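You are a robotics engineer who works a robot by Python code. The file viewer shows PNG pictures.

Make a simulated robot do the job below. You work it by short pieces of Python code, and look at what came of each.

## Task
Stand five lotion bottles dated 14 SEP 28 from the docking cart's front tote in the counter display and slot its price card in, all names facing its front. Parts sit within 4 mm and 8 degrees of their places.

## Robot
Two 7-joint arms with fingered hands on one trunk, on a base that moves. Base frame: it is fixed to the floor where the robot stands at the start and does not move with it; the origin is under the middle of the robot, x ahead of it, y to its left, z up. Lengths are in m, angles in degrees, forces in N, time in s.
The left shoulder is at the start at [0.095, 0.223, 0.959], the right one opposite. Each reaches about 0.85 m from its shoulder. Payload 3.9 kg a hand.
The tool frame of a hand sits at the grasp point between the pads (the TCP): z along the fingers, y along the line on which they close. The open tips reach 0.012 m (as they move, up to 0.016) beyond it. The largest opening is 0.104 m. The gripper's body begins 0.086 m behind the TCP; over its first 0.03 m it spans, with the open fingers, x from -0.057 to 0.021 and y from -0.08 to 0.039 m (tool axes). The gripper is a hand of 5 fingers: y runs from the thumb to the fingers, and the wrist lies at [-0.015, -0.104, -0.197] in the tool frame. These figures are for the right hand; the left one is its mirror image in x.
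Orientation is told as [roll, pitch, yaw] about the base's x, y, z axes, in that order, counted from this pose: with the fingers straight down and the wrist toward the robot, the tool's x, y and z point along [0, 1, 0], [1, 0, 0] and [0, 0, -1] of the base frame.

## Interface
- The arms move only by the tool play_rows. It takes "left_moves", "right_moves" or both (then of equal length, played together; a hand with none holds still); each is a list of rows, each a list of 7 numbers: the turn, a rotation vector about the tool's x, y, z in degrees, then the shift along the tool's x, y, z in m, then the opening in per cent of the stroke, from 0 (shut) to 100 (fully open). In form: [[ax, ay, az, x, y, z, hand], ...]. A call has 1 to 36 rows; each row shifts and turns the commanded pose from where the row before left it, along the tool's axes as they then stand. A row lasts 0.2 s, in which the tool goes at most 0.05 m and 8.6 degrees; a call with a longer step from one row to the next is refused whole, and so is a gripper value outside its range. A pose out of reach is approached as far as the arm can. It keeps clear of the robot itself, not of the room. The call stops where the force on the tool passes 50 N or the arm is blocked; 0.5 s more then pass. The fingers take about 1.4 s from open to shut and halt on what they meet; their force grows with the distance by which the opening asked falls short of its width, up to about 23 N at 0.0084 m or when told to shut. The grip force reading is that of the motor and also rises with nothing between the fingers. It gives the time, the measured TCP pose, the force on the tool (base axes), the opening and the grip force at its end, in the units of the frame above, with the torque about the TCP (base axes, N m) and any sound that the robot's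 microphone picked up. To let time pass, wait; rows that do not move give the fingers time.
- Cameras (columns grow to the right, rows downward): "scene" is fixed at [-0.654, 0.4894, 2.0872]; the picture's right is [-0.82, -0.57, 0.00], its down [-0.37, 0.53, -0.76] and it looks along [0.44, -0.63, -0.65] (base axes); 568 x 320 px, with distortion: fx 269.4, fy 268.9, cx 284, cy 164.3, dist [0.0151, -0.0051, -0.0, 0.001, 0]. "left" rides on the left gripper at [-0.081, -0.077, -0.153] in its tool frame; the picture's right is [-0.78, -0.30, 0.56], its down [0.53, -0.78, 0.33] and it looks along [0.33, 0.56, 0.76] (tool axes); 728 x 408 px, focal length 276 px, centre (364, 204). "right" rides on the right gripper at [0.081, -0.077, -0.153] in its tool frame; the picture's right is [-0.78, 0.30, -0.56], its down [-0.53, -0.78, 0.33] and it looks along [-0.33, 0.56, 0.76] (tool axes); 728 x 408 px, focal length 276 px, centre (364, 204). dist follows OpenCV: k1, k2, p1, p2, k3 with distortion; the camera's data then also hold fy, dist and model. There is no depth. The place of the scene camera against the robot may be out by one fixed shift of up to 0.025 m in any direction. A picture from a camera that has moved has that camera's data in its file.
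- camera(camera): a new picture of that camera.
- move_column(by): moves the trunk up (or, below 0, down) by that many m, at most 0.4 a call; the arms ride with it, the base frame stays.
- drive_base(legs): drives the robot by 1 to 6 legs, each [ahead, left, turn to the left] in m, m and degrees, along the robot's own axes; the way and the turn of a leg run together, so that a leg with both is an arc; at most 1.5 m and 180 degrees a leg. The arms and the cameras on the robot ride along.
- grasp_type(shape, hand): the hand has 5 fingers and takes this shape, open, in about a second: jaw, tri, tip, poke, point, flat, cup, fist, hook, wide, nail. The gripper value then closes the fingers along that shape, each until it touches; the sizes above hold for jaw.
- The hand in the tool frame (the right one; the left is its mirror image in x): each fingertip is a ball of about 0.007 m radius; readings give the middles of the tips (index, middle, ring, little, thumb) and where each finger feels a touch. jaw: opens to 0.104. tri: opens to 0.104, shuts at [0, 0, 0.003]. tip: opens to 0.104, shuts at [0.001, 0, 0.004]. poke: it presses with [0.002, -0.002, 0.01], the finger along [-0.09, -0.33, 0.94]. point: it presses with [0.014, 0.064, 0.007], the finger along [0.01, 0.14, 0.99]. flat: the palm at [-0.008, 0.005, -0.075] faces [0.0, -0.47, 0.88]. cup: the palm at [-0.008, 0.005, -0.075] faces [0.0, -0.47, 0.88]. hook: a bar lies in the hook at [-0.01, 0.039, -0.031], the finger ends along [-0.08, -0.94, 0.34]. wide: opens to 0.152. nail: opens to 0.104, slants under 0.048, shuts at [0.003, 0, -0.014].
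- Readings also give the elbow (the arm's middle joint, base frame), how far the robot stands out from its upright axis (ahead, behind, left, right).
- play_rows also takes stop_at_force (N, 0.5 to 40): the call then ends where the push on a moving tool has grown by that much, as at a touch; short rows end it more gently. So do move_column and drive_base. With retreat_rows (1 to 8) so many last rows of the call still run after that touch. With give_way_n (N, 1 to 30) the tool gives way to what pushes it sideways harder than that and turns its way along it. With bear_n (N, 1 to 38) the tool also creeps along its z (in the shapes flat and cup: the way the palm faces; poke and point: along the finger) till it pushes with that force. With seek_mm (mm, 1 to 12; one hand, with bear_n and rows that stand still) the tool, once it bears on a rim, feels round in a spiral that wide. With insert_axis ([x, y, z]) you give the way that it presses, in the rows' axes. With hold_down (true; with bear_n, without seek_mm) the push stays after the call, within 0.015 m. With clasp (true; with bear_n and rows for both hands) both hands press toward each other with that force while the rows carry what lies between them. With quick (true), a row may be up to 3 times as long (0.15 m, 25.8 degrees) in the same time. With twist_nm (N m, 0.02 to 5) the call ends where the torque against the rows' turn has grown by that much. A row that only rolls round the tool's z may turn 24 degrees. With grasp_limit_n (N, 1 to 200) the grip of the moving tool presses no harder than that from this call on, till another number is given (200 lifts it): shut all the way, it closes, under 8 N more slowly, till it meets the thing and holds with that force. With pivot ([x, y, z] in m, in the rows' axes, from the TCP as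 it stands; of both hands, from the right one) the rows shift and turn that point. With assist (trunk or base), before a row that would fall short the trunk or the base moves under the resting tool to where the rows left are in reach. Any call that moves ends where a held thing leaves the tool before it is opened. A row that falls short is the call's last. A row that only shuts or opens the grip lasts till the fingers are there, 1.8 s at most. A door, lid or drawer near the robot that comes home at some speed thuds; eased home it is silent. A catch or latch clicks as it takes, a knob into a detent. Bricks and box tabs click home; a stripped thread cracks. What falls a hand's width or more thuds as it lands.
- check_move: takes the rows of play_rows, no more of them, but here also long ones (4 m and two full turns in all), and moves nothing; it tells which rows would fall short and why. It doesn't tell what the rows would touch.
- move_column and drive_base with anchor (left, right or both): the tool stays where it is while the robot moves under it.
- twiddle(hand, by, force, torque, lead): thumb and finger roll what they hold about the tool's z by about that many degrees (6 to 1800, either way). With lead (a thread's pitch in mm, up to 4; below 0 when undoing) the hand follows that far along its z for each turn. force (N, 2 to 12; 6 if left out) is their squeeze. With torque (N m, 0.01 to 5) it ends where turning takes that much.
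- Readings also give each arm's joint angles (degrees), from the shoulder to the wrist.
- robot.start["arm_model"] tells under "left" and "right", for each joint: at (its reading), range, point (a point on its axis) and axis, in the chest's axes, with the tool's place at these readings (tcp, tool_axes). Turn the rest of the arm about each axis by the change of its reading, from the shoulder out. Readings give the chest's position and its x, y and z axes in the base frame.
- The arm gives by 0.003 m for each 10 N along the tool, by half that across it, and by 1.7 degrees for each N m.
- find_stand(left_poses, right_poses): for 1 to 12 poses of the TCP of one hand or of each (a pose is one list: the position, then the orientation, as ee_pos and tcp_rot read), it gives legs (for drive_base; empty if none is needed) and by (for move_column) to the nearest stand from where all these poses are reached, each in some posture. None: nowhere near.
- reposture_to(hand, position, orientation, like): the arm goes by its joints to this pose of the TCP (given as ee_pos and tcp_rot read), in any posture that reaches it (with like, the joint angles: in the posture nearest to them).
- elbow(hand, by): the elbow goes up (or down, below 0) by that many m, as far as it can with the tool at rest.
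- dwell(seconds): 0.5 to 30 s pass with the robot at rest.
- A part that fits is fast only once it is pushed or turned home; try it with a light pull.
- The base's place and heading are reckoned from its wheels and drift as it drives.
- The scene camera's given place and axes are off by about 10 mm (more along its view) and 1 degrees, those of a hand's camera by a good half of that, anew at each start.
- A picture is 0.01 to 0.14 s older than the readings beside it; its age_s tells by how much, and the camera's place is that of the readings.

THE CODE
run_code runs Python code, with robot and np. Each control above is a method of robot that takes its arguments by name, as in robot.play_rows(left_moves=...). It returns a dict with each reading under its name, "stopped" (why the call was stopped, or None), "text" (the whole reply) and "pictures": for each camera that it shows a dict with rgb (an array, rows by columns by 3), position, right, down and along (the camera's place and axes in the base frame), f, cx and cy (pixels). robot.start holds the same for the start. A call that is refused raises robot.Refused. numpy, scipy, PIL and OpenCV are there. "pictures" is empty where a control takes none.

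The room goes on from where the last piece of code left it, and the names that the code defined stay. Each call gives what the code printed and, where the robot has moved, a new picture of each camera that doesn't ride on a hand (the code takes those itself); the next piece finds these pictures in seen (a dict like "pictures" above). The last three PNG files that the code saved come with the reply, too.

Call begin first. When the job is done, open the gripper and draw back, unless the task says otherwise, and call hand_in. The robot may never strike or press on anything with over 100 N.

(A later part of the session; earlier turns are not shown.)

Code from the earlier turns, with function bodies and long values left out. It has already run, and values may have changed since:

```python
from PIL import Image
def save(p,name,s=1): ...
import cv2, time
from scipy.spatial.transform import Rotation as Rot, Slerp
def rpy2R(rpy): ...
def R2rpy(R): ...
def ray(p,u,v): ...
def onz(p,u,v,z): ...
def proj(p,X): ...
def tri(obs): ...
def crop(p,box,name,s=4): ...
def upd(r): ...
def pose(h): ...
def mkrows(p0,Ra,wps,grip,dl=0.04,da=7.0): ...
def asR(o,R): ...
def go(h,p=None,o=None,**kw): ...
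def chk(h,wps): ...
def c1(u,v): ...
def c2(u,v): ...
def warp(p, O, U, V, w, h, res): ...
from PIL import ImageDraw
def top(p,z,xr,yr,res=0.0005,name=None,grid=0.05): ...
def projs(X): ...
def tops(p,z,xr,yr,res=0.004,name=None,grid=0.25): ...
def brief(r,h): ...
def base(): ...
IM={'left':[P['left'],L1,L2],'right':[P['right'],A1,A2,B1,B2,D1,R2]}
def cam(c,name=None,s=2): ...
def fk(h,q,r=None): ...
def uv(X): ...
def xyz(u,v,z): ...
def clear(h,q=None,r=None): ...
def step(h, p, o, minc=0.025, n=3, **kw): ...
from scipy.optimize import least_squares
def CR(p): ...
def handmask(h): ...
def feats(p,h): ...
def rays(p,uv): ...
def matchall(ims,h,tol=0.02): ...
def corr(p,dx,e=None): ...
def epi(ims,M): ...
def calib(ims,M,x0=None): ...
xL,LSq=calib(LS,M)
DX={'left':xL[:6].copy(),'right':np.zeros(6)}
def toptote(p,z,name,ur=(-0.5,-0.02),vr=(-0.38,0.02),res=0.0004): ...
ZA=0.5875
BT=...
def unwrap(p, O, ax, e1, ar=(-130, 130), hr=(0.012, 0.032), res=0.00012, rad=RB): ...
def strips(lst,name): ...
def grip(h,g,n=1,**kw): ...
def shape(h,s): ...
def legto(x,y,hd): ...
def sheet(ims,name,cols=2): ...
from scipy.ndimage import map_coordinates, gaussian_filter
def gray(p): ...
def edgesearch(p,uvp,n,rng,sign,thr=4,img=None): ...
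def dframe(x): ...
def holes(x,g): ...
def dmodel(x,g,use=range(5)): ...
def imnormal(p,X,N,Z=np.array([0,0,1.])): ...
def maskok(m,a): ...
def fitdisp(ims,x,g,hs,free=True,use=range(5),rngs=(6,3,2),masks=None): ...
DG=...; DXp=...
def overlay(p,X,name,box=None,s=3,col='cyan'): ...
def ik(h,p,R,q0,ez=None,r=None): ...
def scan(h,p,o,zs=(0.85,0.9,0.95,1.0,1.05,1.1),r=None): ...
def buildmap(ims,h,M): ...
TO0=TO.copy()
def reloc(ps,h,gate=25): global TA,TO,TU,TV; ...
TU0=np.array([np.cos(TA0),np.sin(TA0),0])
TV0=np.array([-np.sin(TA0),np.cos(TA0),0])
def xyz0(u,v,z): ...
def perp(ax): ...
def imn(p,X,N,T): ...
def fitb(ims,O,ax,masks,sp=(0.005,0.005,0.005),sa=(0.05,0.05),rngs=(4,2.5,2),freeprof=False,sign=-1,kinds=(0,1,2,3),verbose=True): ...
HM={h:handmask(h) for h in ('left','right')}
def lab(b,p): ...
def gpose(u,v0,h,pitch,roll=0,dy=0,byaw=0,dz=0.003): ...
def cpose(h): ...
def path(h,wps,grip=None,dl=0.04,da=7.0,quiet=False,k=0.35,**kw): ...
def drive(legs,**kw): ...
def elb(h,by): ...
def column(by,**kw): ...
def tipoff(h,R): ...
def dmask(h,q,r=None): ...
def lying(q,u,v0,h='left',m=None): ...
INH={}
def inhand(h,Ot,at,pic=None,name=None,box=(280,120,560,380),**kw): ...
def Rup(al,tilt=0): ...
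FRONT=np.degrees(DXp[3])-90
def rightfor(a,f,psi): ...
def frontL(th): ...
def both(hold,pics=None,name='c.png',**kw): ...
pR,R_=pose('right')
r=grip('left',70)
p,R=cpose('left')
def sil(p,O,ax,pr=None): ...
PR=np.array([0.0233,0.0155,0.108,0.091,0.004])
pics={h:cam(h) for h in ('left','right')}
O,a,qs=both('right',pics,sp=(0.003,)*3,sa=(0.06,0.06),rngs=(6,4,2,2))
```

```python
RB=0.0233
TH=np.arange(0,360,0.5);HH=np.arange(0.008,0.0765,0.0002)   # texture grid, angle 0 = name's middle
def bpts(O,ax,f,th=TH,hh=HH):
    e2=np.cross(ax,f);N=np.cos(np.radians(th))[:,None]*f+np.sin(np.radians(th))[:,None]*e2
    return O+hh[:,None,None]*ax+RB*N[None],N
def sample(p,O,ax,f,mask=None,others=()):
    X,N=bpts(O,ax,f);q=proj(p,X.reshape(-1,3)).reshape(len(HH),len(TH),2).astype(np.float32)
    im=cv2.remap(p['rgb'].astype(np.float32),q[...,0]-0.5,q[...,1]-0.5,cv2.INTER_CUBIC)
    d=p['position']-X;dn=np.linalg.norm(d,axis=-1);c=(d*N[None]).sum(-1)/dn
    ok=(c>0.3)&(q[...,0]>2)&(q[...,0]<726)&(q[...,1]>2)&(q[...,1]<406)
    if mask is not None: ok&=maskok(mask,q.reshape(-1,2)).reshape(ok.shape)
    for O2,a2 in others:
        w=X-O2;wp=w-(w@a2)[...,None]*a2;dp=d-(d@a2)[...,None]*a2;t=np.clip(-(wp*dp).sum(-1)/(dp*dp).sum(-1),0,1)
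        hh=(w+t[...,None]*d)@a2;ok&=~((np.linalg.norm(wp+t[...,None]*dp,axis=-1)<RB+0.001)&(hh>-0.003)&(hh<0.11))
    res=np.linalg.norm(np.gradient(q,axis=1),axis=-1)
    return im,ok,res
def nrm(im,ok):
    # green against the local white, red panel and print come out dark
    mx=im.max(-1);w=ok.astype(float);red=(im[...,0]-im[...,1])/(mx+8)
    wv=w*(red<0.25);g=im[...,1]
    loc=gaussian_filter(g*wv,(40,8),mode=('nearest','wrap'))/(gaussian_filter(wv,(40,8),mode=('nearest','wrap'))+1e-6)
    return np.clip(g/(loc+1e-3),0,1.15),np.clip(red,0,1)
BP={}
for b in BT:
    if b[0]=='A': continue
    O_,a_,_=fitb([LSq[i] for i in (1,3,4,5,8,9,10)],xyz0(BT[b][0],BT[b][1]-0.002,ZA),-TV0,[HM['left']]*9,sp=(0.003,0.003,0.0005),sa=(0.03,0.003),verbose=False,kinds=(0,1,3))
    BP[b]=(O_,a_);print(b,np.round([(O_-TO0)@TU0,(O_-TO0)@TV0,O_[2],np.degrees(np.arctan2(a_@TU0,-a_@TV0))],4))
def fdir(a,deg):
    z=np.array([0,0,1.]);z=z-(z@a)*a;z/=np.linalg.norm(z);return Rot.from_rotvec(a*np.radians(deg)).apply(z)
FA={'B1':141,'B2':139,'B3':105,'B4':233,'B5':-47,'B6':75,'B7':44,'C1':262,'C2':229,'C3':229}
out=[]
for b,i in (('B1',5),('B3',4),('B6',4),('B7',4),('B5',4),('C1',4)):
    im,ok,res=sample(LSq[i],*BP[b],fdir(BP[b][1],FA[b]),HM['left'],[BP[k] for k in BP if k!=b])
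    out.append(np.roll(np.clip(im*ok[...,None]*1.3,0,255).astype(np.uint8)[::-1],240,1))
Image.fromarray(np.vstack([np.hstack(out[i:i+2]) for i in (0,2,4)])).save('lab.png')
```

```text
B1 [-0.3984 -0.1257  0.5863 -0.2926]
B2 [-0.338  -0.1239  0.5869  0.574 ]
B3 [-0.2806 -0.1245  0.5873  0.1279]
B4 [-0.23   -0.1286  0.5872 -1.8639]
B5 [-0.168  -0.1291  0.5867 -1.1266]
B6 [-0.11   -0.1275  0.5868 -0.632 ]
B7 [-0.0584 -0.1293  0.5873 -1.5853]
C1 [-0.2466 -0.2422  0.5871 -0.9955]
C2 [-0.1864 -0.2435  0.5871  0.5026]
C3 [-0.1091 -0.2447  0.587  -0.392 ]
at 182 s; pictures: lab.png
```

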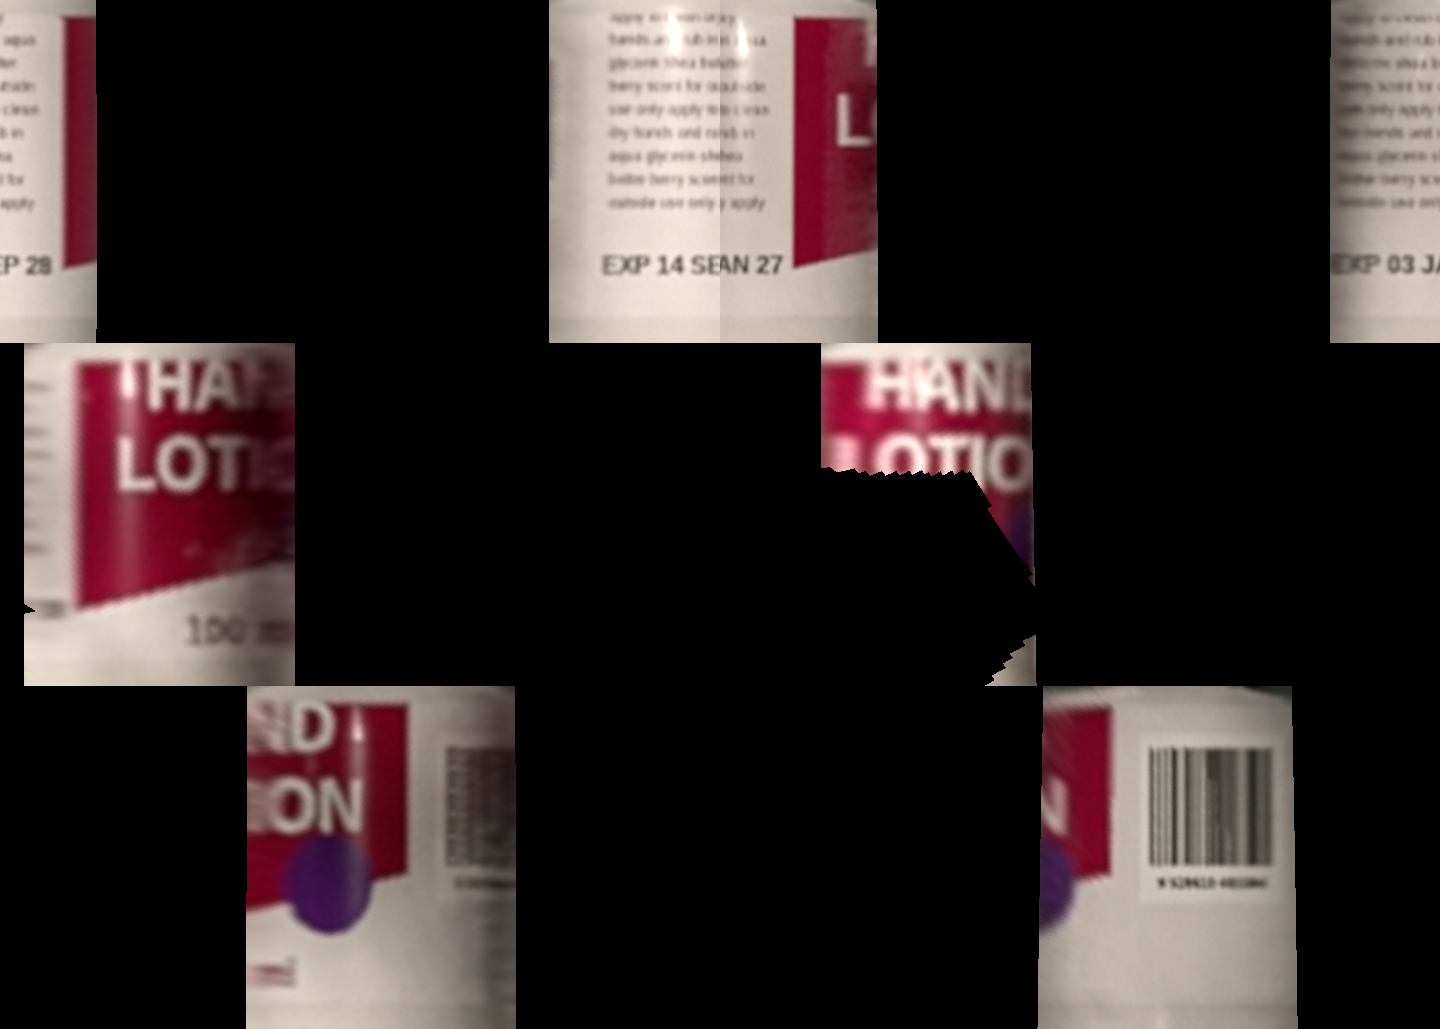

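```python
SM=[]
for b in BP:
    for i in range(1,13):
        im,ok,res=sample(LSq[i],*BP[b],fdir(BP[b][1],FA[b]),HM['left'],[BP[k] for k in BP if k!=b])
        if ok.sum()<25000: continue
        g,red=nrm2(im,ok) if 'nrm2' in globals() else (None,None)
        SM.append([b,i,im,ok,res])
def nrm2(im,ok):
    red=np.clip((im[...,0]-im[...,1])/(im.max(-1)+8)/0.7,0,1);g=im[...,0]
    w=ok*(1.0-red)**4+1e-3*ok;loc=gaussian_filter(g*w,(60,5),mode=('nearest','wrap'))/(gaussian_filter(w,(60,5),mode=('nearest','wrap'))+1e-9)
    return np.clip(np.clip(g/(loc+1e-3),0,1.1)*(1-red),0,1.1),red
from scipy.signal import fftconvolve
def bestshift(g,ok,T,W,ra=30,rh=12):
    best=(9,0,0);m=(W>1e-6)
    g2,o2,T2,m2=g[::2,::2],ok[::2,::2],T[::2,::2],m[::2,::2]
    for dh in range(-rh//2,rh//2+1):
        for da in range(-ra//2,ra//2+1):
            a=np.roll(g2,(dh,da),(0,1));k=np.roll(o2,(dh,da),(0,1))&m2
            if k.sum()<1500: continue
            x,y=a[k],T2[k];c=1-np.corrcoef(x,y)[0,1]
            if c<best[0]: best=(c,dh*2,da*2)
    for dh in range(best[1]-1,best[1]+2):
        for da in range(best[2]-1,best[2]+2):
            a=np.roll(g,(dh,da),(0,1));k=np.roll(ok,(dh,da),(0,1))&m
            if k.sum()<6000: continue
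            c=1-np.corrcoef(a[k],T[k])[0,1]
            if c<best[0]: best=(c,dh,da)
    return best
num=np.zeros((len(HH),len(TH)));den=num.copy();numc=np.zeros(num.shape+(3,));log=[]
for b in ('B1','B2','B3','B6','B7','B5','C1','B4','C2','C3'):
    L=sorted([s for s in SM if s[0]==b],key=lambda s:-(s[4]*s[3]).sum())[:3]
    for s in L:
        g,red=nrm2(s[2],s[3]);ok=s[3]
        c,dh,da=(0,0,0) if den.sum()==0 else bestshift(g,ok,num/(den+1e-12),den)
        log.append((b,s[1],round(c,2),dh,da))
        if c>0.45: continue
        w=np.roll(gaussian_filter(ok*1.0,4)**4*ok*s[4]**4,(dh,da),(0,1));num+=w*np.roll(g,(dh,da),(0,1));den+=w
print(log)
TEX=num/(den+1e-12);im=Image.fromarray((np.clip(np.roll(TEX[::-1],360,1),0,1)*255).astype(np.uint8)).convert('RGB').resize((1440,686));d=ImageDraw.Draw(im)
for a_ in range(-180,180,20): d.line([((a_+180)*4,670),((a_+180)*4,686)],fill='red');d.text(((a_+180)*4+2,660),str(a_),fill='red')
im.save('lab.png')
```

```text
[('B1', 5, 0, 0, 0), ('B1', 3, np.float64(0.07), 0, -1), ('B1', 6, np.float64(0.01), 0, 1), ('B2', 3, np.float64(0.01), 0, -6), ('B2', 10, np.float64(0.06), 0, -5), ('B2', 5, np.float64(0.01), -1, -6), ('B3', 4, np.float64(0.02), 0, -10), ('B3', 3, np.float64(0.01), 0, -13), ('B3', 10, np.float64(0.03), -1, -9), ('B6', 4, np.float64(0.05), 1, -12), ('B6', 10, np.float64(0.02), 0, -14), ('B6', 8, np.float64(0.04), 0, -12), ('B7', 10, np.float64(0.05), -1, -11), ('B7', 9, np.float64(0.05), -1, -11), ('B7', 8, np.float64(0.05), -2, -12), ('B5', 4, np.float64(0.11), 0, -14), ('B5', 10, np.float64(0.03), -1, -14), ('B5', 9, np.float64(0.04), -1, -14), ('C1', 4, np.float64(0.09), 2, 2), ('C1', 1, np.float64(0.03), -1, 2), ('C1', 10, np.float64(0.02), 1, 3), ('B4', 4, np.float64(0.14), 1, 4), ('B4', 10, np.float64(0.02),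 0, 5), ('B4', 3, np.float64(0.25), 1, 2), ('C2', 4, np.float64(0.23), 2, -3), ('C2', 10, np.float64(0.03), 1, -4), ('C2', 1, np.float64(0.37), -1, -4), ('C3', 10, np.float64(0.12), 1, -4), ('C3', 4, np.float64(0.17), 2, -3), ('C3', 9, np.float64(0.15), 0, -2)]
at 182 s; pictures: lab.png
```

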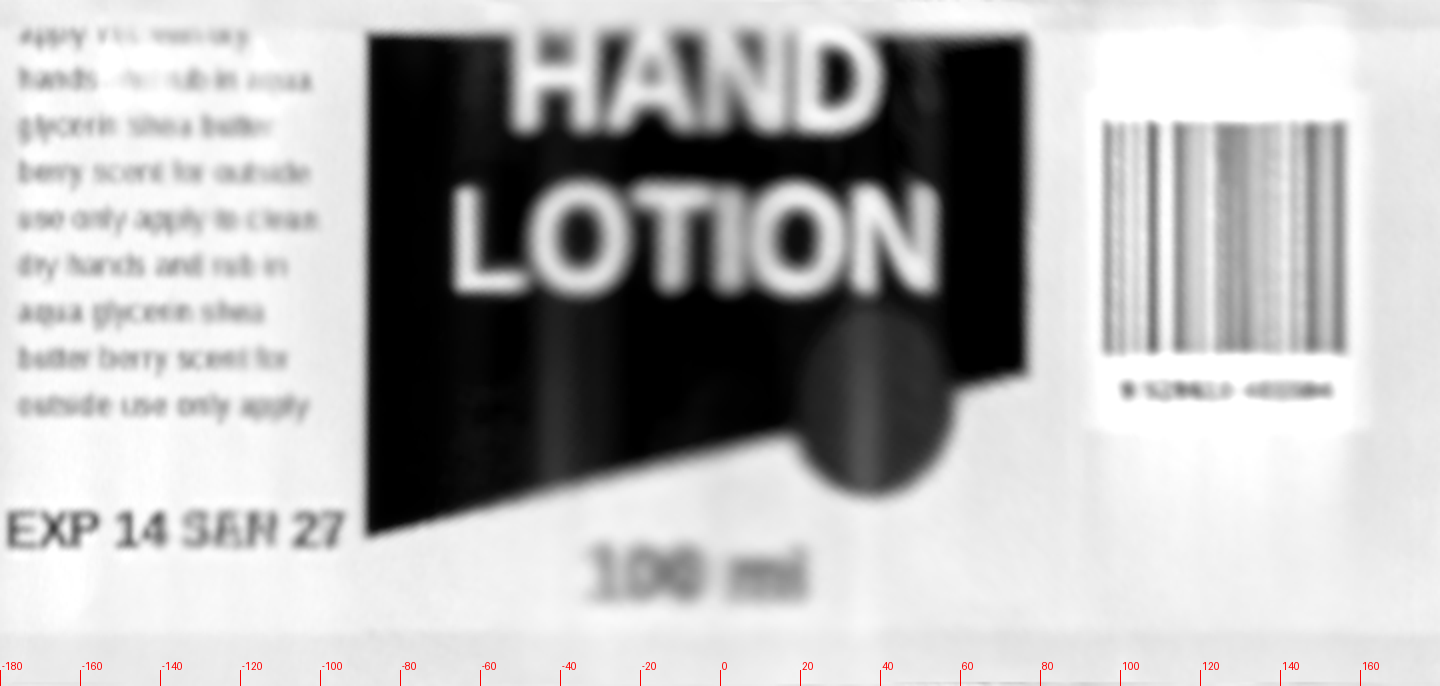

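```python
TEX=np.roll(num/(den+1e-12),12,1)
def fitt(ims,O,ax,f,masks,sp=(0.004,)*3,sa=0.06,edges=True,search=20,others=(),capprior=None,verbose=True,name=None):
    th=TH[::3];hh=HH[10:-4:3];e1=f-(f@ax)*ax;e1/=np.linalg.norm(e1);R0_=np.array([e1,np.cross(ax,e1),ax]).T;c0=O+0.05*ax
    def un(v):
        R=R0_@Rot.from_rotvec([v[3],v[4],0]).as_matrix()@Rot.from_rotvec([0,0,v[5]]).as_matrix();return c0+v[:3]-0.05*R[:,2],R[:,2],R[:,0]
    def samp(p,v):
        X,N=bpts(*un(v),th,hh);q=proj(p,X.reshape(-1,3)).reshape(len(hh),len(th),2)
        im=np.stack([map_coordinates(p['rgb'][...,c].astype(float),[q[...,1]-0.5,q[...,0]-0.5],order=1,mode='nearest') for c in (0,1)],-1)
        return im,q
    def feat(im,loc): 
        red=np.clip((im[...,0]-im[...,1])/(im[...,0]+8)/0.7,0,1);return np.clip(np.clip(im[...,0]/loc,0,1.1)*(1-red),0,1.1),red
    v=np.zeros(6)
    for it,(bl,rng) in enumerate(((3,5),(1.8,4),(0.9,2.5),(0.01,2),(0.01,2))):
        D=[]
        for p,m in zip(ims,masks):
            _,ok,_=sample(p,*un(v),m,others);ok=ok[10:-4:3,::3];im,q=samp(p,v);ok&=~((im[...,1]>im[...,0]*1.12+2))
            red=feat(im,1)[1];w=ok*(1-red)**4+1e-3*ok;G=lambda a,s:gaussian_filter(a,s,mode=('nearest','wrap'))
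            loc=G(im[...,0]*w,(20,2))/(G(w,(20,2))+1e-9)+1e-3
            if ok.sum()<300: D.append(None);continue
            rt=np.median(np.linalg.norm(np.gradient(q,axis=1),axis=-1)[ok]);rh=np.median(np.linalg.norm(np.gradient(q,axis=0),axis=-1)[ok])
            sb=np.sqrt(np.maximum(0.01,(np.array([1/rh,1/rt])*1.0)**2-0.7));T=G(TEX,sb*3)[10:-4:3,::3];den_=G(ok*1.0,bl)+1e-6
            ob=None
            if edges and it>0:
                X,N,Tt,K=sil(p,*un(v)[:2]);a,n=imn(p,X,N,Tt);e,eo=edgesearch(p,a,n,rng,[0]*len(a),thr=7);ob=(e,n,eo&maskok(m,a)&np.isin(K,(0,2,3)))
            D.append((p,ok,loc,T,den_,np.sqrt(rt*rh),ob))
        D=[d for d in D if d is not None]
        def F(v,tex_only=False):
            r=[]
            for p,ok,loc,T,den_,wt,ob in D:
                d=(G((feat(samp(p,v)[0],loc)[0]-T)*ok,bl)/den_)[ok]/0.12;r.append(np.sign(d)*np.sqrt(2*np.log1p(d*d/2))*0.35*min(wt,1))
                if ob is not None:
                    d=((proj(p,sil(p,*un(v)[:2])[0])-ob[0])*ob[1]).sum(1)[ob[2]]/0.6;r.append(np.sign(d)*np.sqrt(2*np.log1p(d*d/2))*0.5)
            O_,a_,_=un(v);cp=[] if capprior is None else (O_+0.1*a_-capprior[0])/capprior[1]
            return np.r_[np.concatenate(r),v[:3]/sp,v[3:5]/sa,cp]
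        if it==0 and search:
            cs=[(np.sum(F(np.r_[v[:5],np.radians(t)])**2),t) for t in np.arange(-search,search+1,3)];v[5]=np.radians(min(cs)[1])
        s=least_squares(lambda w:F(v+(w-1)*[1e-2,1e-2,1e-2,0.2,0.2,0.3]),np.ones(6),diff_step=0.01,max_nfev=12);v=v+(s.x-1)*[1e-2,1e-2,1e-2,0.2,0.2,0.3]
    if verbose: print('  fitt dv mm',np.round(v[:3]*1e3,1),'deg',np.round(np.degrees(v[3:]),1),'n',[int(d[1].sum()) for d in D],'rms %.3f'%np.sqrt(np.mean(s.fun**2)))
    if name:
        out=[]
        for q in ims:
            O_,a_,f_=un(v);c=proj(q,O_+0.055*a_)[0].astype(int);X=[sil(q,O_,a_)[0]]
            for t in (-82.7,0,82.7):
                Xe,N=bpts(O_,a_,f_,np.array([t]),np.linspace(0.023 if t<0 else 0.039,0.073,12))
                if N[0]@(q['position']-O_)>RB: X.append(Xe[:,0])
            overlay(q,np.vstack(X),name,(c[0]-85,c[1]-85,c[0]+85,c[1]+85),4);out.append(np.array(Image.open(name)))
        Image.fromarray(np.hstack(out)).save(name)
    return un(v)
p,R=pose('right');f0=np.array([np.cos(np.radians(FRONT+4)),np.sin(np.radians(FRONT+4)),0]);Z=np.array([0,0,1.])
for hs in (['right'],['left'],['left','right']):
    t0=time.time();O,a,f=fitt([qs[h] for h in hs],p-0.1025*Z,Z,f0,[dmask(h,qs[h]) for h in hs],name='c_%s.png'%len(hs) if hs!=['left'] else 'cl.png')
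    print(hs,'O',R.T@(O-p),'cap',R.T@(O+0.1*a-p),'a',R.T@a,'name',np.degrees(np.arctan2(f[1],f[0])),time.time()-t0)
```

```text
fitt dv mm [ 0.7 -0.2 -3.1] deg [-0.4  1.5 -7. ] n [5491] rms 0.075
['right'] O [0.0007 0.0004 0.1056] cap [-0.0017  0.0007  0.0056] a [-0.0232  0.0031 -0.9997] name -99.69400192194503 3.245110034942627
  fitt dv mm [-9.   0.7  2.2] deg [ 2.2  0.2 -8. ] n [9217] rms 0.108
['left'] O [ 0.0016 -0.007   0.1003] cap [ 0.0024 -0.0106  0.0003] a [ 0.0081 -0.036  -0.9993] name -100.66459862069946 3.36030912399292
  fitt dv mm [ 2.5 -5.1 -8.4] deg [-2.9  3.2 -6.2] n [9508, 6414] rms 0.132
['left', 'right'] O [-0.0026 -0.0004  0.1108] cap [-0.0088  0.0034  0.011 ] a [-0.0621  0.0385 -0.9973] name -98.995376633945 7.690785646438599
at 182 s; pictures: c_1.png, cl.png, c_2.png
```

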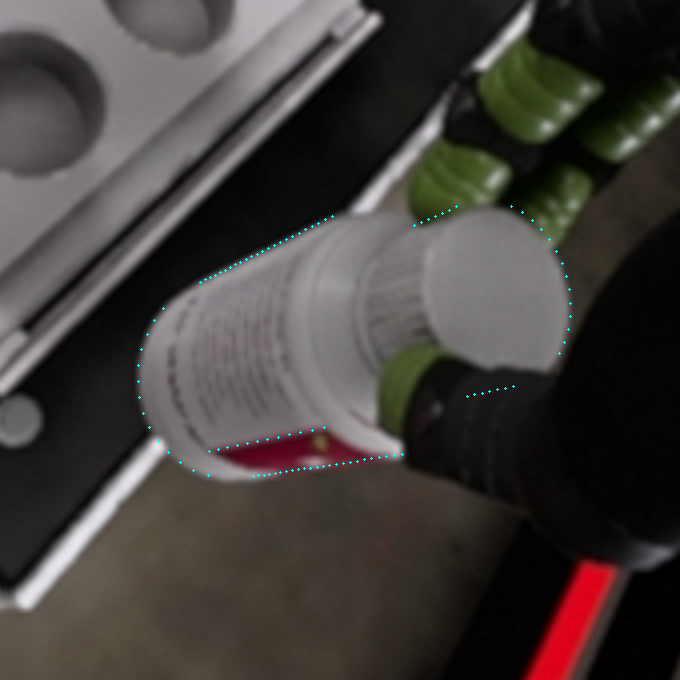

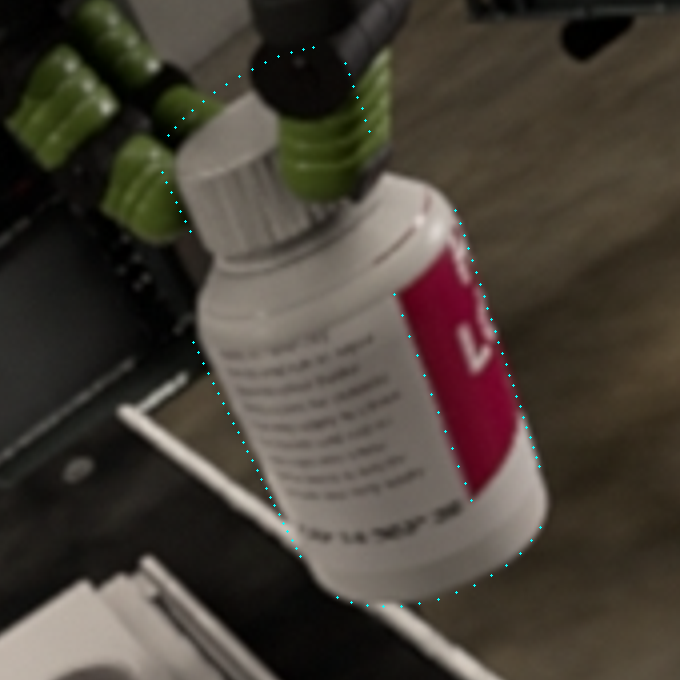

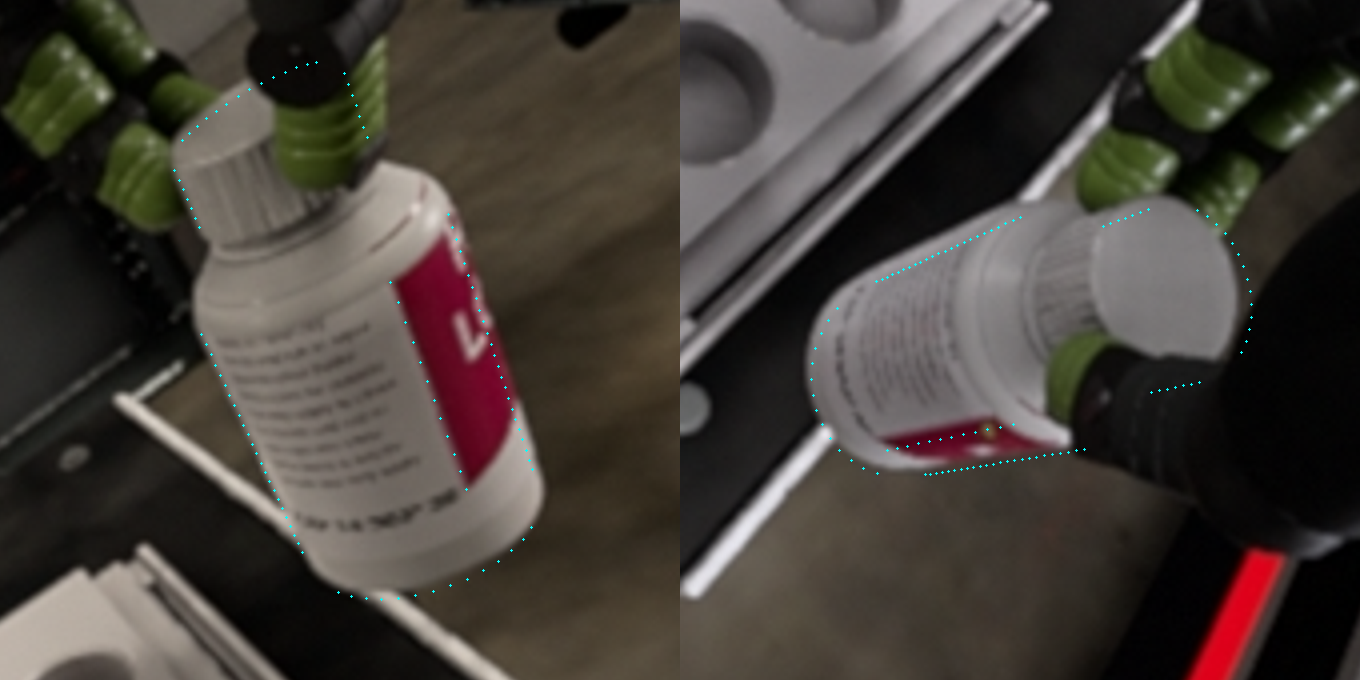

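```python
pn=cam('right');r=upd(robot.dwell(seconds=0.5));brief(r,'right');print(r['right_fingertips'])
Image.fromarray(np.hstack([np.array(Image.fromarray(p['rgb']).crop((260,185,420,325)).resize((480,420),Image.BICUBIC)) for p in IM['right'][-4:]])).save('c.png')
Image.fromarray(np.vstack([np.array(Image.open('c.png'))[:,:960],np.array(Image.open('c.png'))[:,960:]])).save('c.png')
```

```text
right t 182.8 pos [1.1203, -0.3802, 0.9012] rot [0.2, -0.1, 10.0] F [-0.1, 0.2, -0.1] T [-0.02, 0.0, -0.01] w 0.0208 gf 19.9 elb [1.1614, -0.6804, 1.0839] J [135.6, 45.6, -95.9, 123.4, 79.6, -104.3, 107.3]
   >> left_mean force: [0.02, -0.1, 0.04]
   >> right_mean force: [-0.42, -0.14, 0.11]
   >> right_touch: [[0.0054, 0.0107, 0.0034], [-0.0078, 0.0144, 0.0044], -, -, [-0.0008, -0.0133, 0.0029]]
[[0.0084, 0.0148, 0.0032], [-0.0092, 0.0189, 0.0042], [-0.0251, -0.0036, -0.0655], [-0.0371, -0.0045, -0.07], [0.0003, -0.0195, 0.0034]]
at 183 s; pictures: scene, c.png
```

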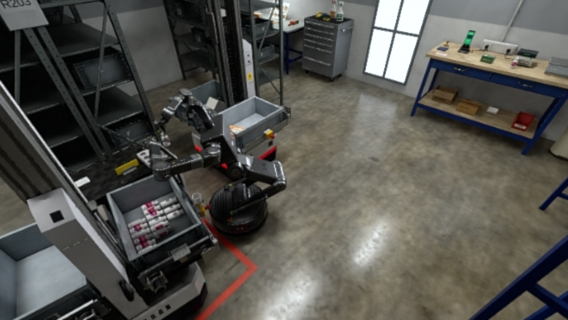

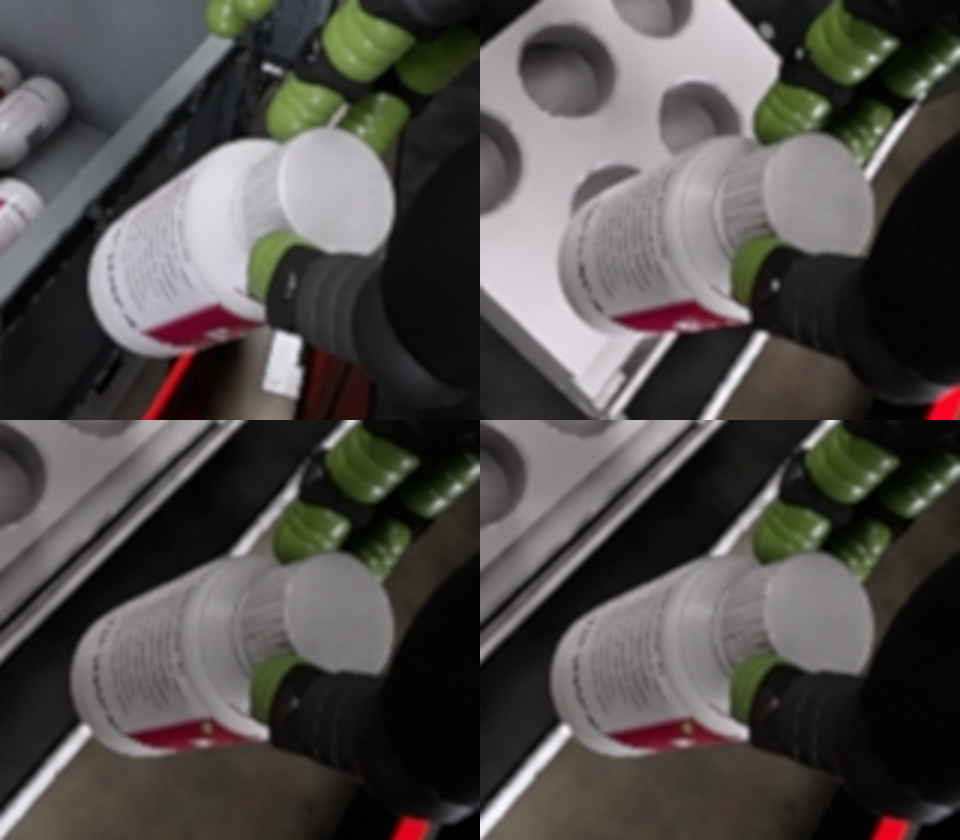

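```python
INF={'right':R.T@np.array([np.cos(np.radians(-99.7)),np.sin(np.radians(-99.7)),0])}
INH['right']=(np.array([0.0007,0.0004,0.1056]),np.array([-0.0232,0.0031,-0.9997]))
go('left',(1.03,-0.16,0.85),(0,-20,-10),dl=0.03,quiet=True)
Hs=holes(DXp,DG)
def bmask(q,O,a,m,grow=5):
    m=m.copy();e1,e2=perp(a);t=np.linspace(0,2*np.pi,24)[:,None];c=np.cos(t)*e1+np.sin(t)*e2
    X=np.vstack([O+h*a+r*c for h,r in ((0,RB),(0.08,RB),(0.108,0.016))]);hull=cv2.convexHull(proj(q,X).astype(np.int32))
    cv2.fillPoly(m,[hull],0);cv2.polylines(m,[hull],True,0,2*grow);return m
FULL=[]
def dispcam(q,m,rngs=(7,4,2),sp=0.004,sa=0.004):
    # shift of the camera that makes the display model fit this picture
    X,N,sg=dmodel(DXp,DG,[i for i in range(5) if i not in FULL]);v=np.zeros(6)
    for rng in rngs:
        a,nn=imnormal(corr(q,np.zeros(6),v),X,N);e,ok=edgesearch(q,a,nn,rng,sg,thr=5);ok&=maskok(m,a)
        def f(v):
            d=((proj(corr(q,np.zeros(6),v),X)-e)*nn).sum(1)[ok]/0.4
            return np.r_[np.sign(d)*np.sqrt(2*np.log1p(d*d/2))*0.5,v[:3]/sp,v[3:]/sa]
        s=least_squares(f,v,x_scale=0.001);v=s.x
    print('  dispcam mm',np.round(v[:3]*1e3,1),'deg',np.round(np.degrees(v[3:]),2),'n',ok.sum(),'rms %.2f'%np.sqrt(np.mean(s.fun**2)))
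    return corr(q,np.zeros(6),v)
def measure(i,hs=('right',),name='c.png'):
    p,R=pose('right');O=p+R@INH['right'][0];a=R@INH['right'][1];f=R@INF['right'];res={};out=[]
    for h in hs:
        q=corr(cam(h),DX[h]);m=dmask(h,q)
        for k in FULL: m=bmask(q,Hs[k]-[0,0,0.03],Z,m)
        qd=dispcam(q,bmask(q,O,a,m))
        # bottle start pose as this camera would see it
        if h=='right':
            Rc=CR(qd)@CR(q).T;O0=qd['position']+Rc@(O-q['position']);cp=qd['position']+Rc@(p+R@np.array([-0.001,0.0005,0.005])-q['position'])
            O1,a1,f1=fitt([qd],O0,Rc@a,Rc@f,[dmask(h,q)],sp=(0.002,)*3,sa=0.03,search=6,edges=False,capprior=(cp,0.002),name=name)
        else: O1,a1,f1=fitt([qd],*res['right'][:3],[dmask(h,q)],sp=(0.002,)*3,sa=0.03,search=0,edges=False,name=name)
        out.append(np.array(Image.open(name)));res[h]=(O1,a1,f1,qd)
        print(h,'bottom-hole mm',np.round((O1-Hs[i])*1e3,1),'tilt',np.round(np.degrees(a1[:2]),1),'name err %.1f'%(np.degrees(np.arctan2(f1[1],f1[0]))-FRONT))
    Image.fromarray(np.hstack(out)).save(name);return res
path('right',[((1.25,-0.36,0.88),(0,0,13)),(Hs[2]+[0,0,0.125],(0,0,13))],dl=0.025)
res=measure(2,('right','left'));save(res['right'][3],'r.png',2)
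```

```text
right t 186.9 pos [1.2858, -0.2442, 0.8366] rot [-0.2, -0.1, 13.2] F [-0.5, -0.9, -0.1] T [0.03, 0.0, -0.02] w 0.0204 gf 19.6 elb [1.1613, -0.5846, 1.04] J [123.5, 31.5, -102.9, 77.8, 67.9, -81.0, 80.0]
   >> right_touch: [[0.0053, 0.0107, 0.0034], [-0.0069, 0.0151, 0.0035], -, -, [-0.0013, -0.0145, 0.0029]]
  dispcam mm [-1.5 -1.1 -0.7] deg [0.08 0.04 0.05] n 166 rms 0.37
  fitt dv mm [0.2 1.8 0.6] deg [-0.3  0.4  1.8] n [5561] rms 0.085
right bottom-hole mm [ 0.3  1.2 17.2] tilt [ 0.6 -1.6] name err 2.0
  dispcam mm [ 0.6  1.4 -2.2] deg [ 0.08 -0.11  0.01] n 304 rms 0.45
  fitt dv mm [0.4 0.3 0.2] deg [ 1.  -0.2 -1.4] n [9831] rms 0.052
left bottom-hole mm [ 1.5  1.2 17.4] tilt [-0.4 -1.3] name err 0.6
at 187 s; pictures: scene, c.png, r.png
```

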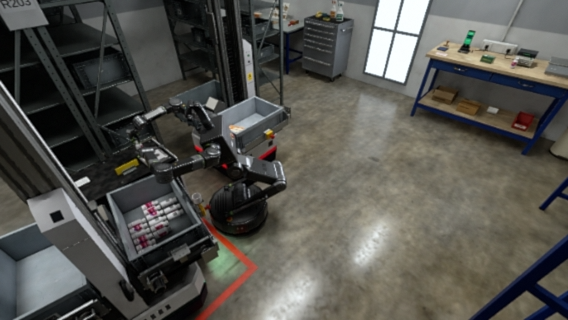

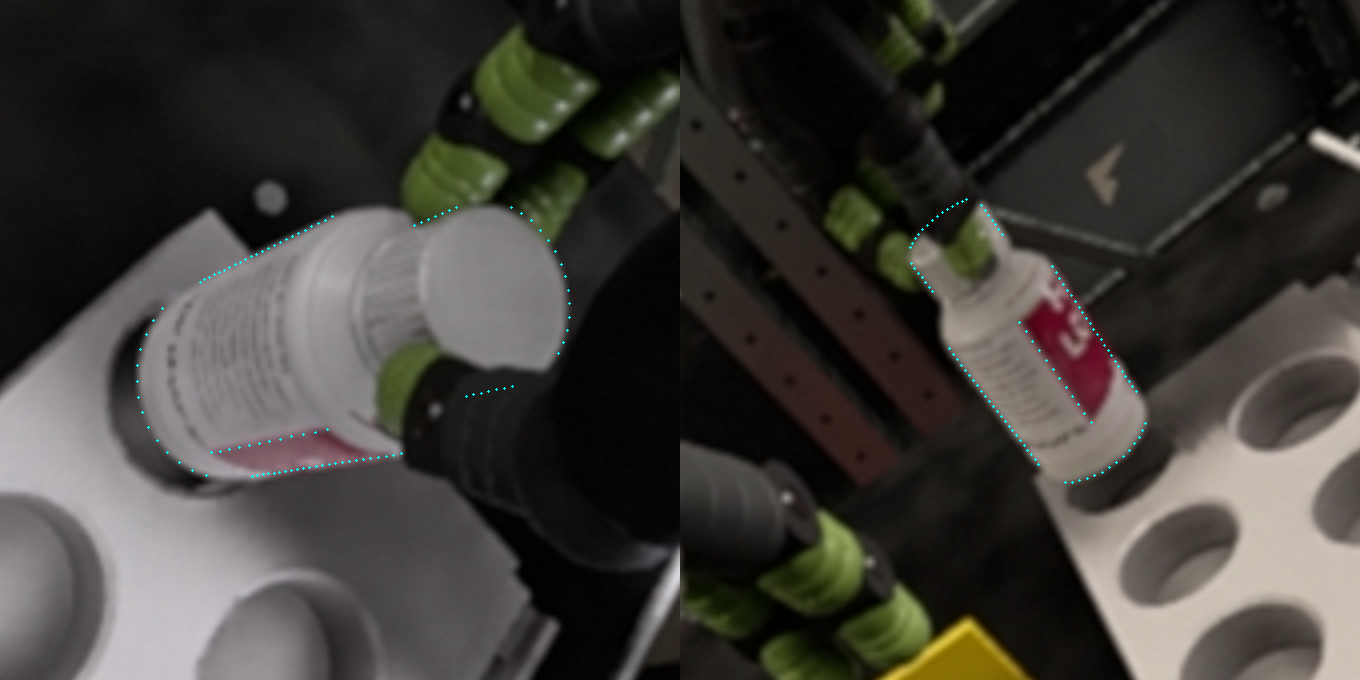

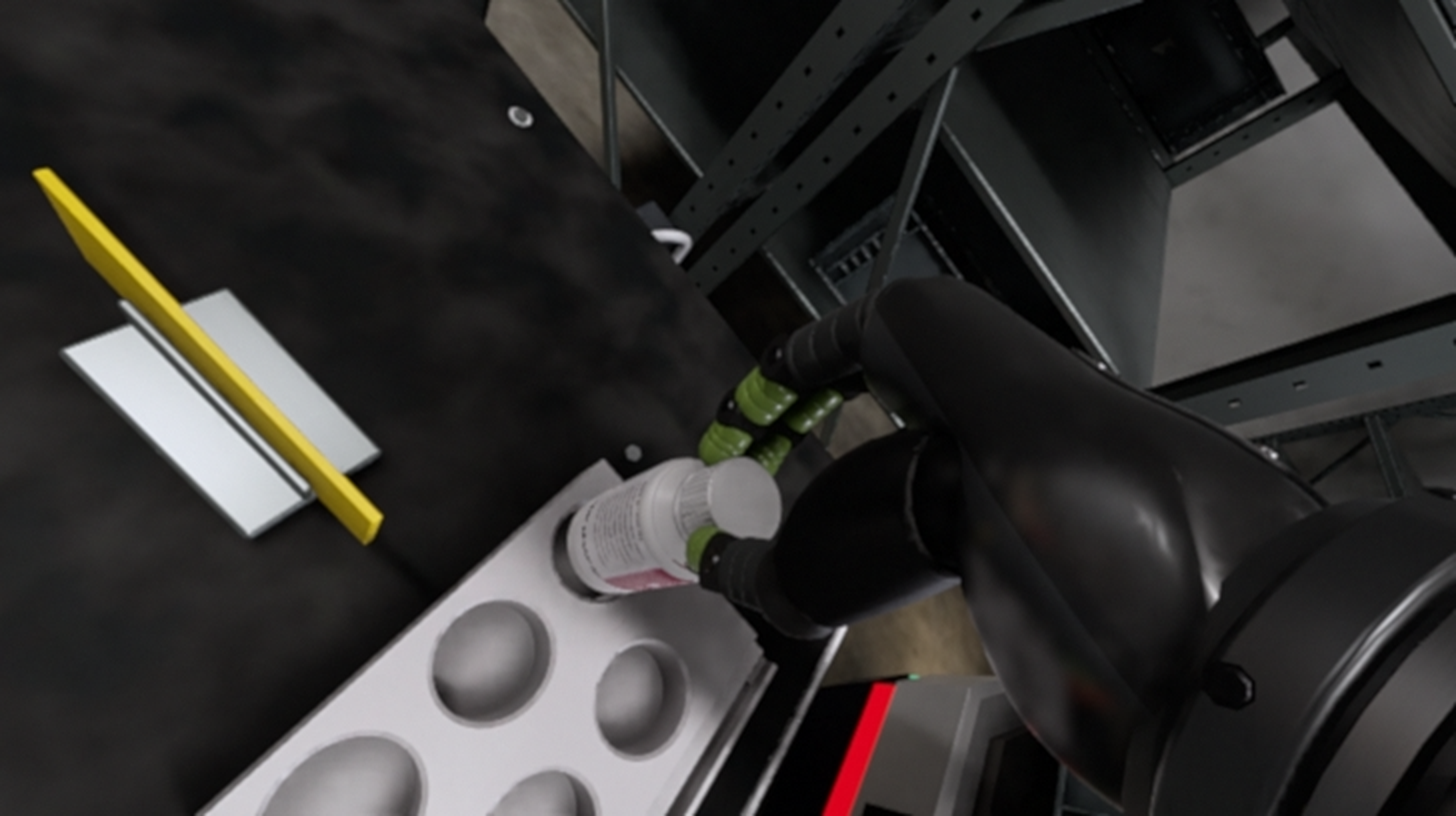

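```python
def correct(i,res,zgap=0.006,w=None):
    O=np.mean([v[0] for v in res.values()],0);a=np.mean([v[1] for v in res.values()],0);f=np.mean([v[2] for v in res.values()],0)
    a/=np.linalg.norm(a);err=np.arctan2(f[1],f[0])-np.radians(FRONT)
    dR=Rot.from_rotvec([0,0,-err]).as_matrix()@Rot.from_rotvec(np.cross(a,Z)).as_matrix()
    p,R=cpose('right');arm=a*INH['right'][0][2]
    pn=p+(Hs[i]+[0,0,zgap]-O)+(dR@arm-arm);return pn,dR@R
pn,Rn=correct(2,res)
go('right',pn,Rn,dl=0.005,k=0)
r=go('right',pn-[0,0,0.045],Rn,dl=0.003,stop_at_force=4)
print('sank',pn[2]-0.006-r['right_ee_pos'][2])
pl=cam('left');crop(pl,(330,40,590,260),'l.png',4)
```

```text
right t 187.8 pos [1.2849, -0.2417, 0.826] rot [-1.4, 0.2, 11.6] F [0.2, 0.2, 0.1] T [0.03, 0.01, -0.04] w 0.021 gf 19.7 elb [1.1624, -0.579, 1.0342] J [122.6, 30.1, -103.5, 76.7, 67.5, -82.1, 81.1]
   >> right_touch: [[0.0056, 0.0109, 0.0029], [-0.0092, 0.0145, 0.0026], -, -, [0.0011, -0.0146, 0.0026]]
right t 191.2 pos [1.2821, -0.2426, 0.792] rot [-1.4, 0.2, 11.6] F [0.8, -0.2, 1.2] T [0.0, 0.0, 0.04] w 0.021 gf 20.6 elb [1.1635, -0.5758, 1.0147] J [119.0, 30.5, -103.7, 77.8, 64.5, -80.3, 83.6]
   >> right_touch: [[0.0062, 0.0111, 0.0029], [-0.0088, 0.0153, 0.003], -, -, [-0.0006, -0.0135, 0.0028]]
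   >> stopped in row 15 (right hand): the force on the tool changed by as much as was asked; the commanded pose now lies on the row's line, as far along as the tool got
sank 0.028621875364759464
at 191 s; pictures: scene, l.png
```

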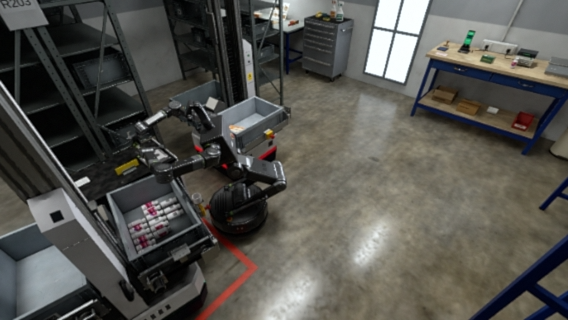

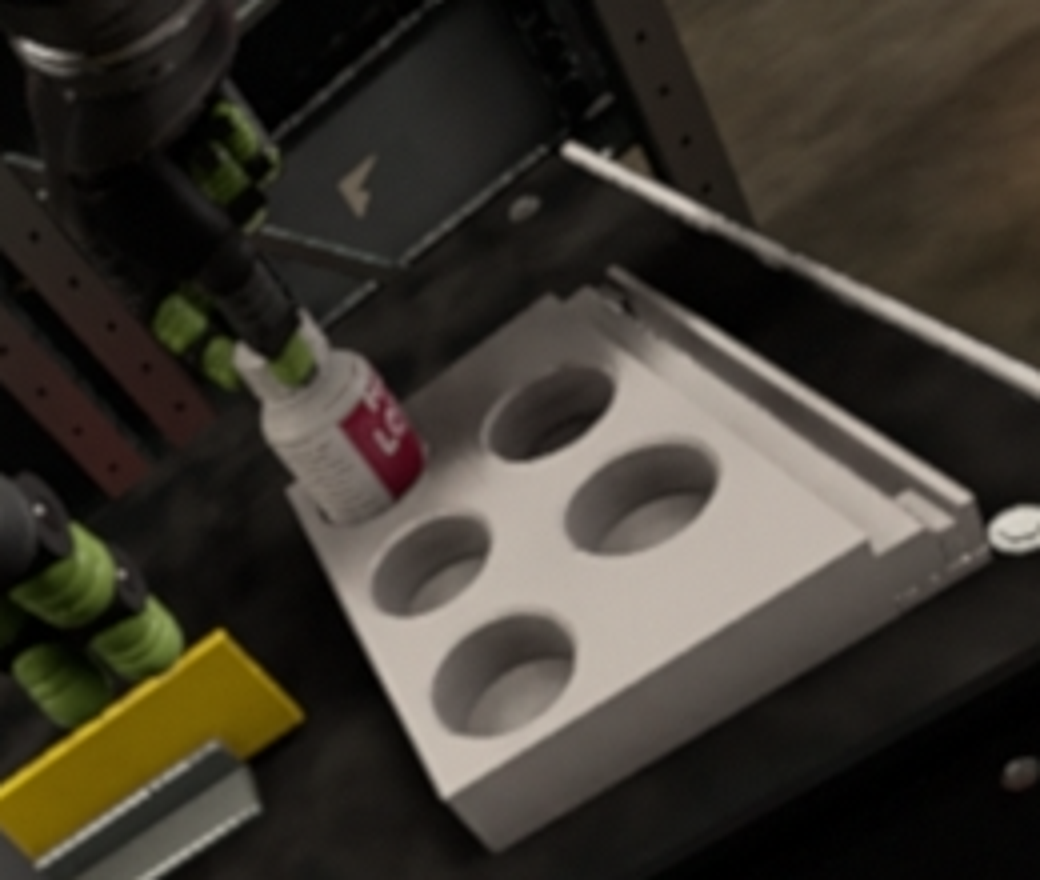

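```python
r=grip('right',33);r=grip('right',48);brief(r,'right')
p,R=pose('right');go('right',p+[0,0,0.05],None,dl=0.01)
FULL.append(2)
def verify(idx,hs=('right','left'),name='c.png',pics=None):
    qs_=[];ms=[]
    for k,h in enumerate(hs):
        q=corr(cam(h) if pics is None else pics[k],DX[h]);m=dmask(h,q);m0=m
        for j in FULL: m=bmask(q,Hs[j]-[0,0,0.03],Z,m)
        qs_.append(dispcam(q,m));ms.append(m0)
    f0=np.array([np.cos(np.radians(FRONT)),np.sin(np.radians(FRONT)),0]);out=[]
    for i in idx:
        mm=[]
        for q,m in zip(qs_,ms):
            m=m.copy();e1,e2=perp(Z);t=np.linspace(0,2*np.pi,24)[:,None];c=np.cos(t)*e1+np.sin(t)*e2
            X=np.vstack([Hs[i]+h_*Z+RB*c for h_ in (0.001,0.05)]);k=np.zeros_like(m);cv2.fillPoly(k,[cv2.convexHull(proj(q,X).astype(np.int32))],255);mm.append(m&k)
        O,a,f=fitt(qs_,Hs[i]-[0,0,0.0295],Z,f0,mm,sp=(0.001,0.001,0.002),sa=0.01,edges=False,search=12,others=[(Hs[j]-[0,0,0.0295],Z) for j in FULL if j!=i],name=name)
        print('hole',i,'bottom mm',np.round((O-Hs[i])*1e3,1),'tilt',np.round(np.degrees(a[:2]),1),'name err %.1f'%(np.degrees(np.arctan2(f[1],f[0]))-FRONT));out.append(np.array(Image.open(name)))
    Image.fromarray(np.vstack(out)).save(name);return qs_
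qs_=verify([2])
```

```text
right t 193.6 pos [1.2829, -0.2406, 0.7913] rot [-1.5, 0.3, 11.7] F [0.1, -0.5, -0.2] T [0.01, -0.05, -0.01] w 0.0493 gf 0.2 elb [1.1635, -0.5758, 1.0147] J [119.0, 30.5, -103.8, 77.9, 64.5, -80.3, 83.7]
   >> left_mean force: [0.08, 0.07, -0.05]
   >> right_mean force: [-0.09, 0.1, 0.1]
right t 194.9 pos [1.2818, -0.2441, 0.8421] rot [-1.5, 0.2, 11.6] F [0.0, 0.6, -0.6] T [0.0, 0.0, -0.01] w 0.0497 gf 0.1 elb [1.1635, -0.5793, 1.0355] J [122.7, 30.4, -100.8, 76.7, 67.0, -84.5, 79.8]
  dispcam mm [-0.7 -1.9 -0.1] deg [0.   0.07 0.13] n 159 rms 0.37
  dispcam mm [ 0.2  0.9 -2.6] deg [ 0.1  -0.2   0.07] n 252 rms 0.42
  fitt dv mm [0.5 0.4 2.1] deg [ 0.2  0.  -0.4] n [2880, 7099] rms 0.072
hole 2 bottom mm [  0.7   0.4 -27.4] tilt [-0.2 -0. ] name err -0.4
at 195 s; pictures: scene, c.png
```

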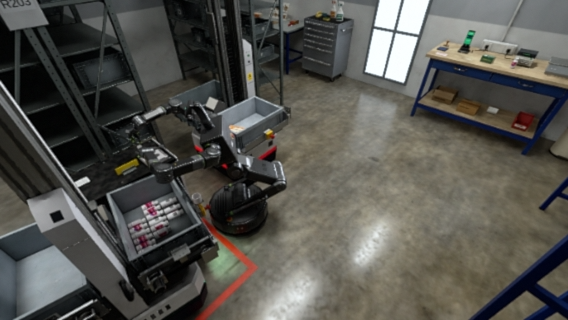

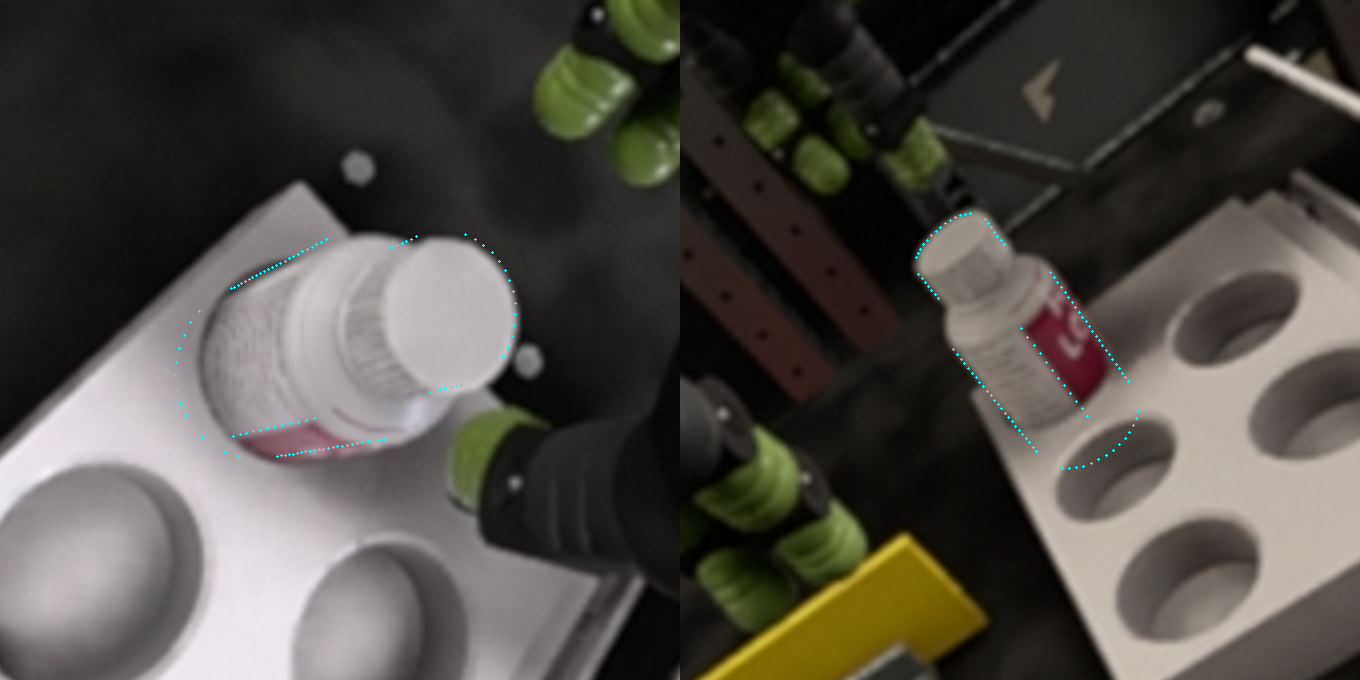

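```python
RWAIT=(np.array([1.09,-0.33,1.03]),rpy2R((20,-12,70)))
path('right',[((1.26,-0.27,0.90),None),RWAIT])
step('left',(0.85,-0.06,0.90),(0,0,-17),n=2)
step('left',xyz(-0.33,-0.17,0.86),(0,5,-17.3),n=2)
step('left',xyz(-0.33,-0.17,0.70),(0,5,-17.3),n=3,grip=60)
L24=cam('left','l.png');x=reloc([L24],'left');q=corr(L24,DX['left'])
(u,v0,by),O,a=lying(q,-0.337,-0.124)
```

```text
right t 197.7 pos [1.0915, -0.3324, 1.0278] rot [20.0, -12.3, 69.9] F [-0.5, 0.3, 0.2] T [-0.02, -0.02, 0.01] w 0.0498 gf 0.0 elb [1.1661, -0.7572, 1.0386] J [130.8, 60.5, -75.3, 111.7, 103.7, -65.7, 38.7]
left t 200.0 pos [0.847, -0.0599, 0.8998] rot [-0.2, 0.0, -17.1] F [-0.9, 0.5, -0.3] T [-0.02, 0.03, 0.03] w 0.0729 gf 0.0 elb [0.4584, -0.0499, 1.0302] J [131.6, 61.1, -96.4, 102.2, 117.9, -67.3, -21.5]
  min clear ('upper', (0.172, 'rightwall'))
left t 203.4 pos [0.6309, 0.0972, 0.8598] rot [0.1, 4.8, -17.2] F [-0.4, 0.4, 0.6] T [-0.02, 0.01, -0.03] w 0.0729 gf 0.0 elb [0.3606, -0.0894, 0.9831] J [123.7, 80.6, -91.0, 80.0, 118.3, -89.8, -59.2]
  min clear ('upper', (0.144, 'rightwall'))
left t 206.1 pos [0.6332, 0.0967, 0.7002] rot [-0.1, 5.6, -17.4] F [1.3, 0.5, 0.4] T [0.03, -0.01, 0.0] w 0.0624 gf 0.0 elb [0.3601, -0.0886, 0.9587] J [103.8, 81.9, -96.5, 82.4, 120.8, -67.5, -70.6]
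  min clear ('fore', (0.104, 'rightwall'))
reloc [ 5.709  -4.2754 -0.0584] [ 0.2545  0.0594 -0.1336] n 482 inl 271
bottle n [72] rms 0.36 sd [0.1946 0.2723 0.4833 0.2699 0.1139]
u,v0,yaw [-0.3373 -0.124   0.0306]
at 206 s; pictures: scene, l.png
```

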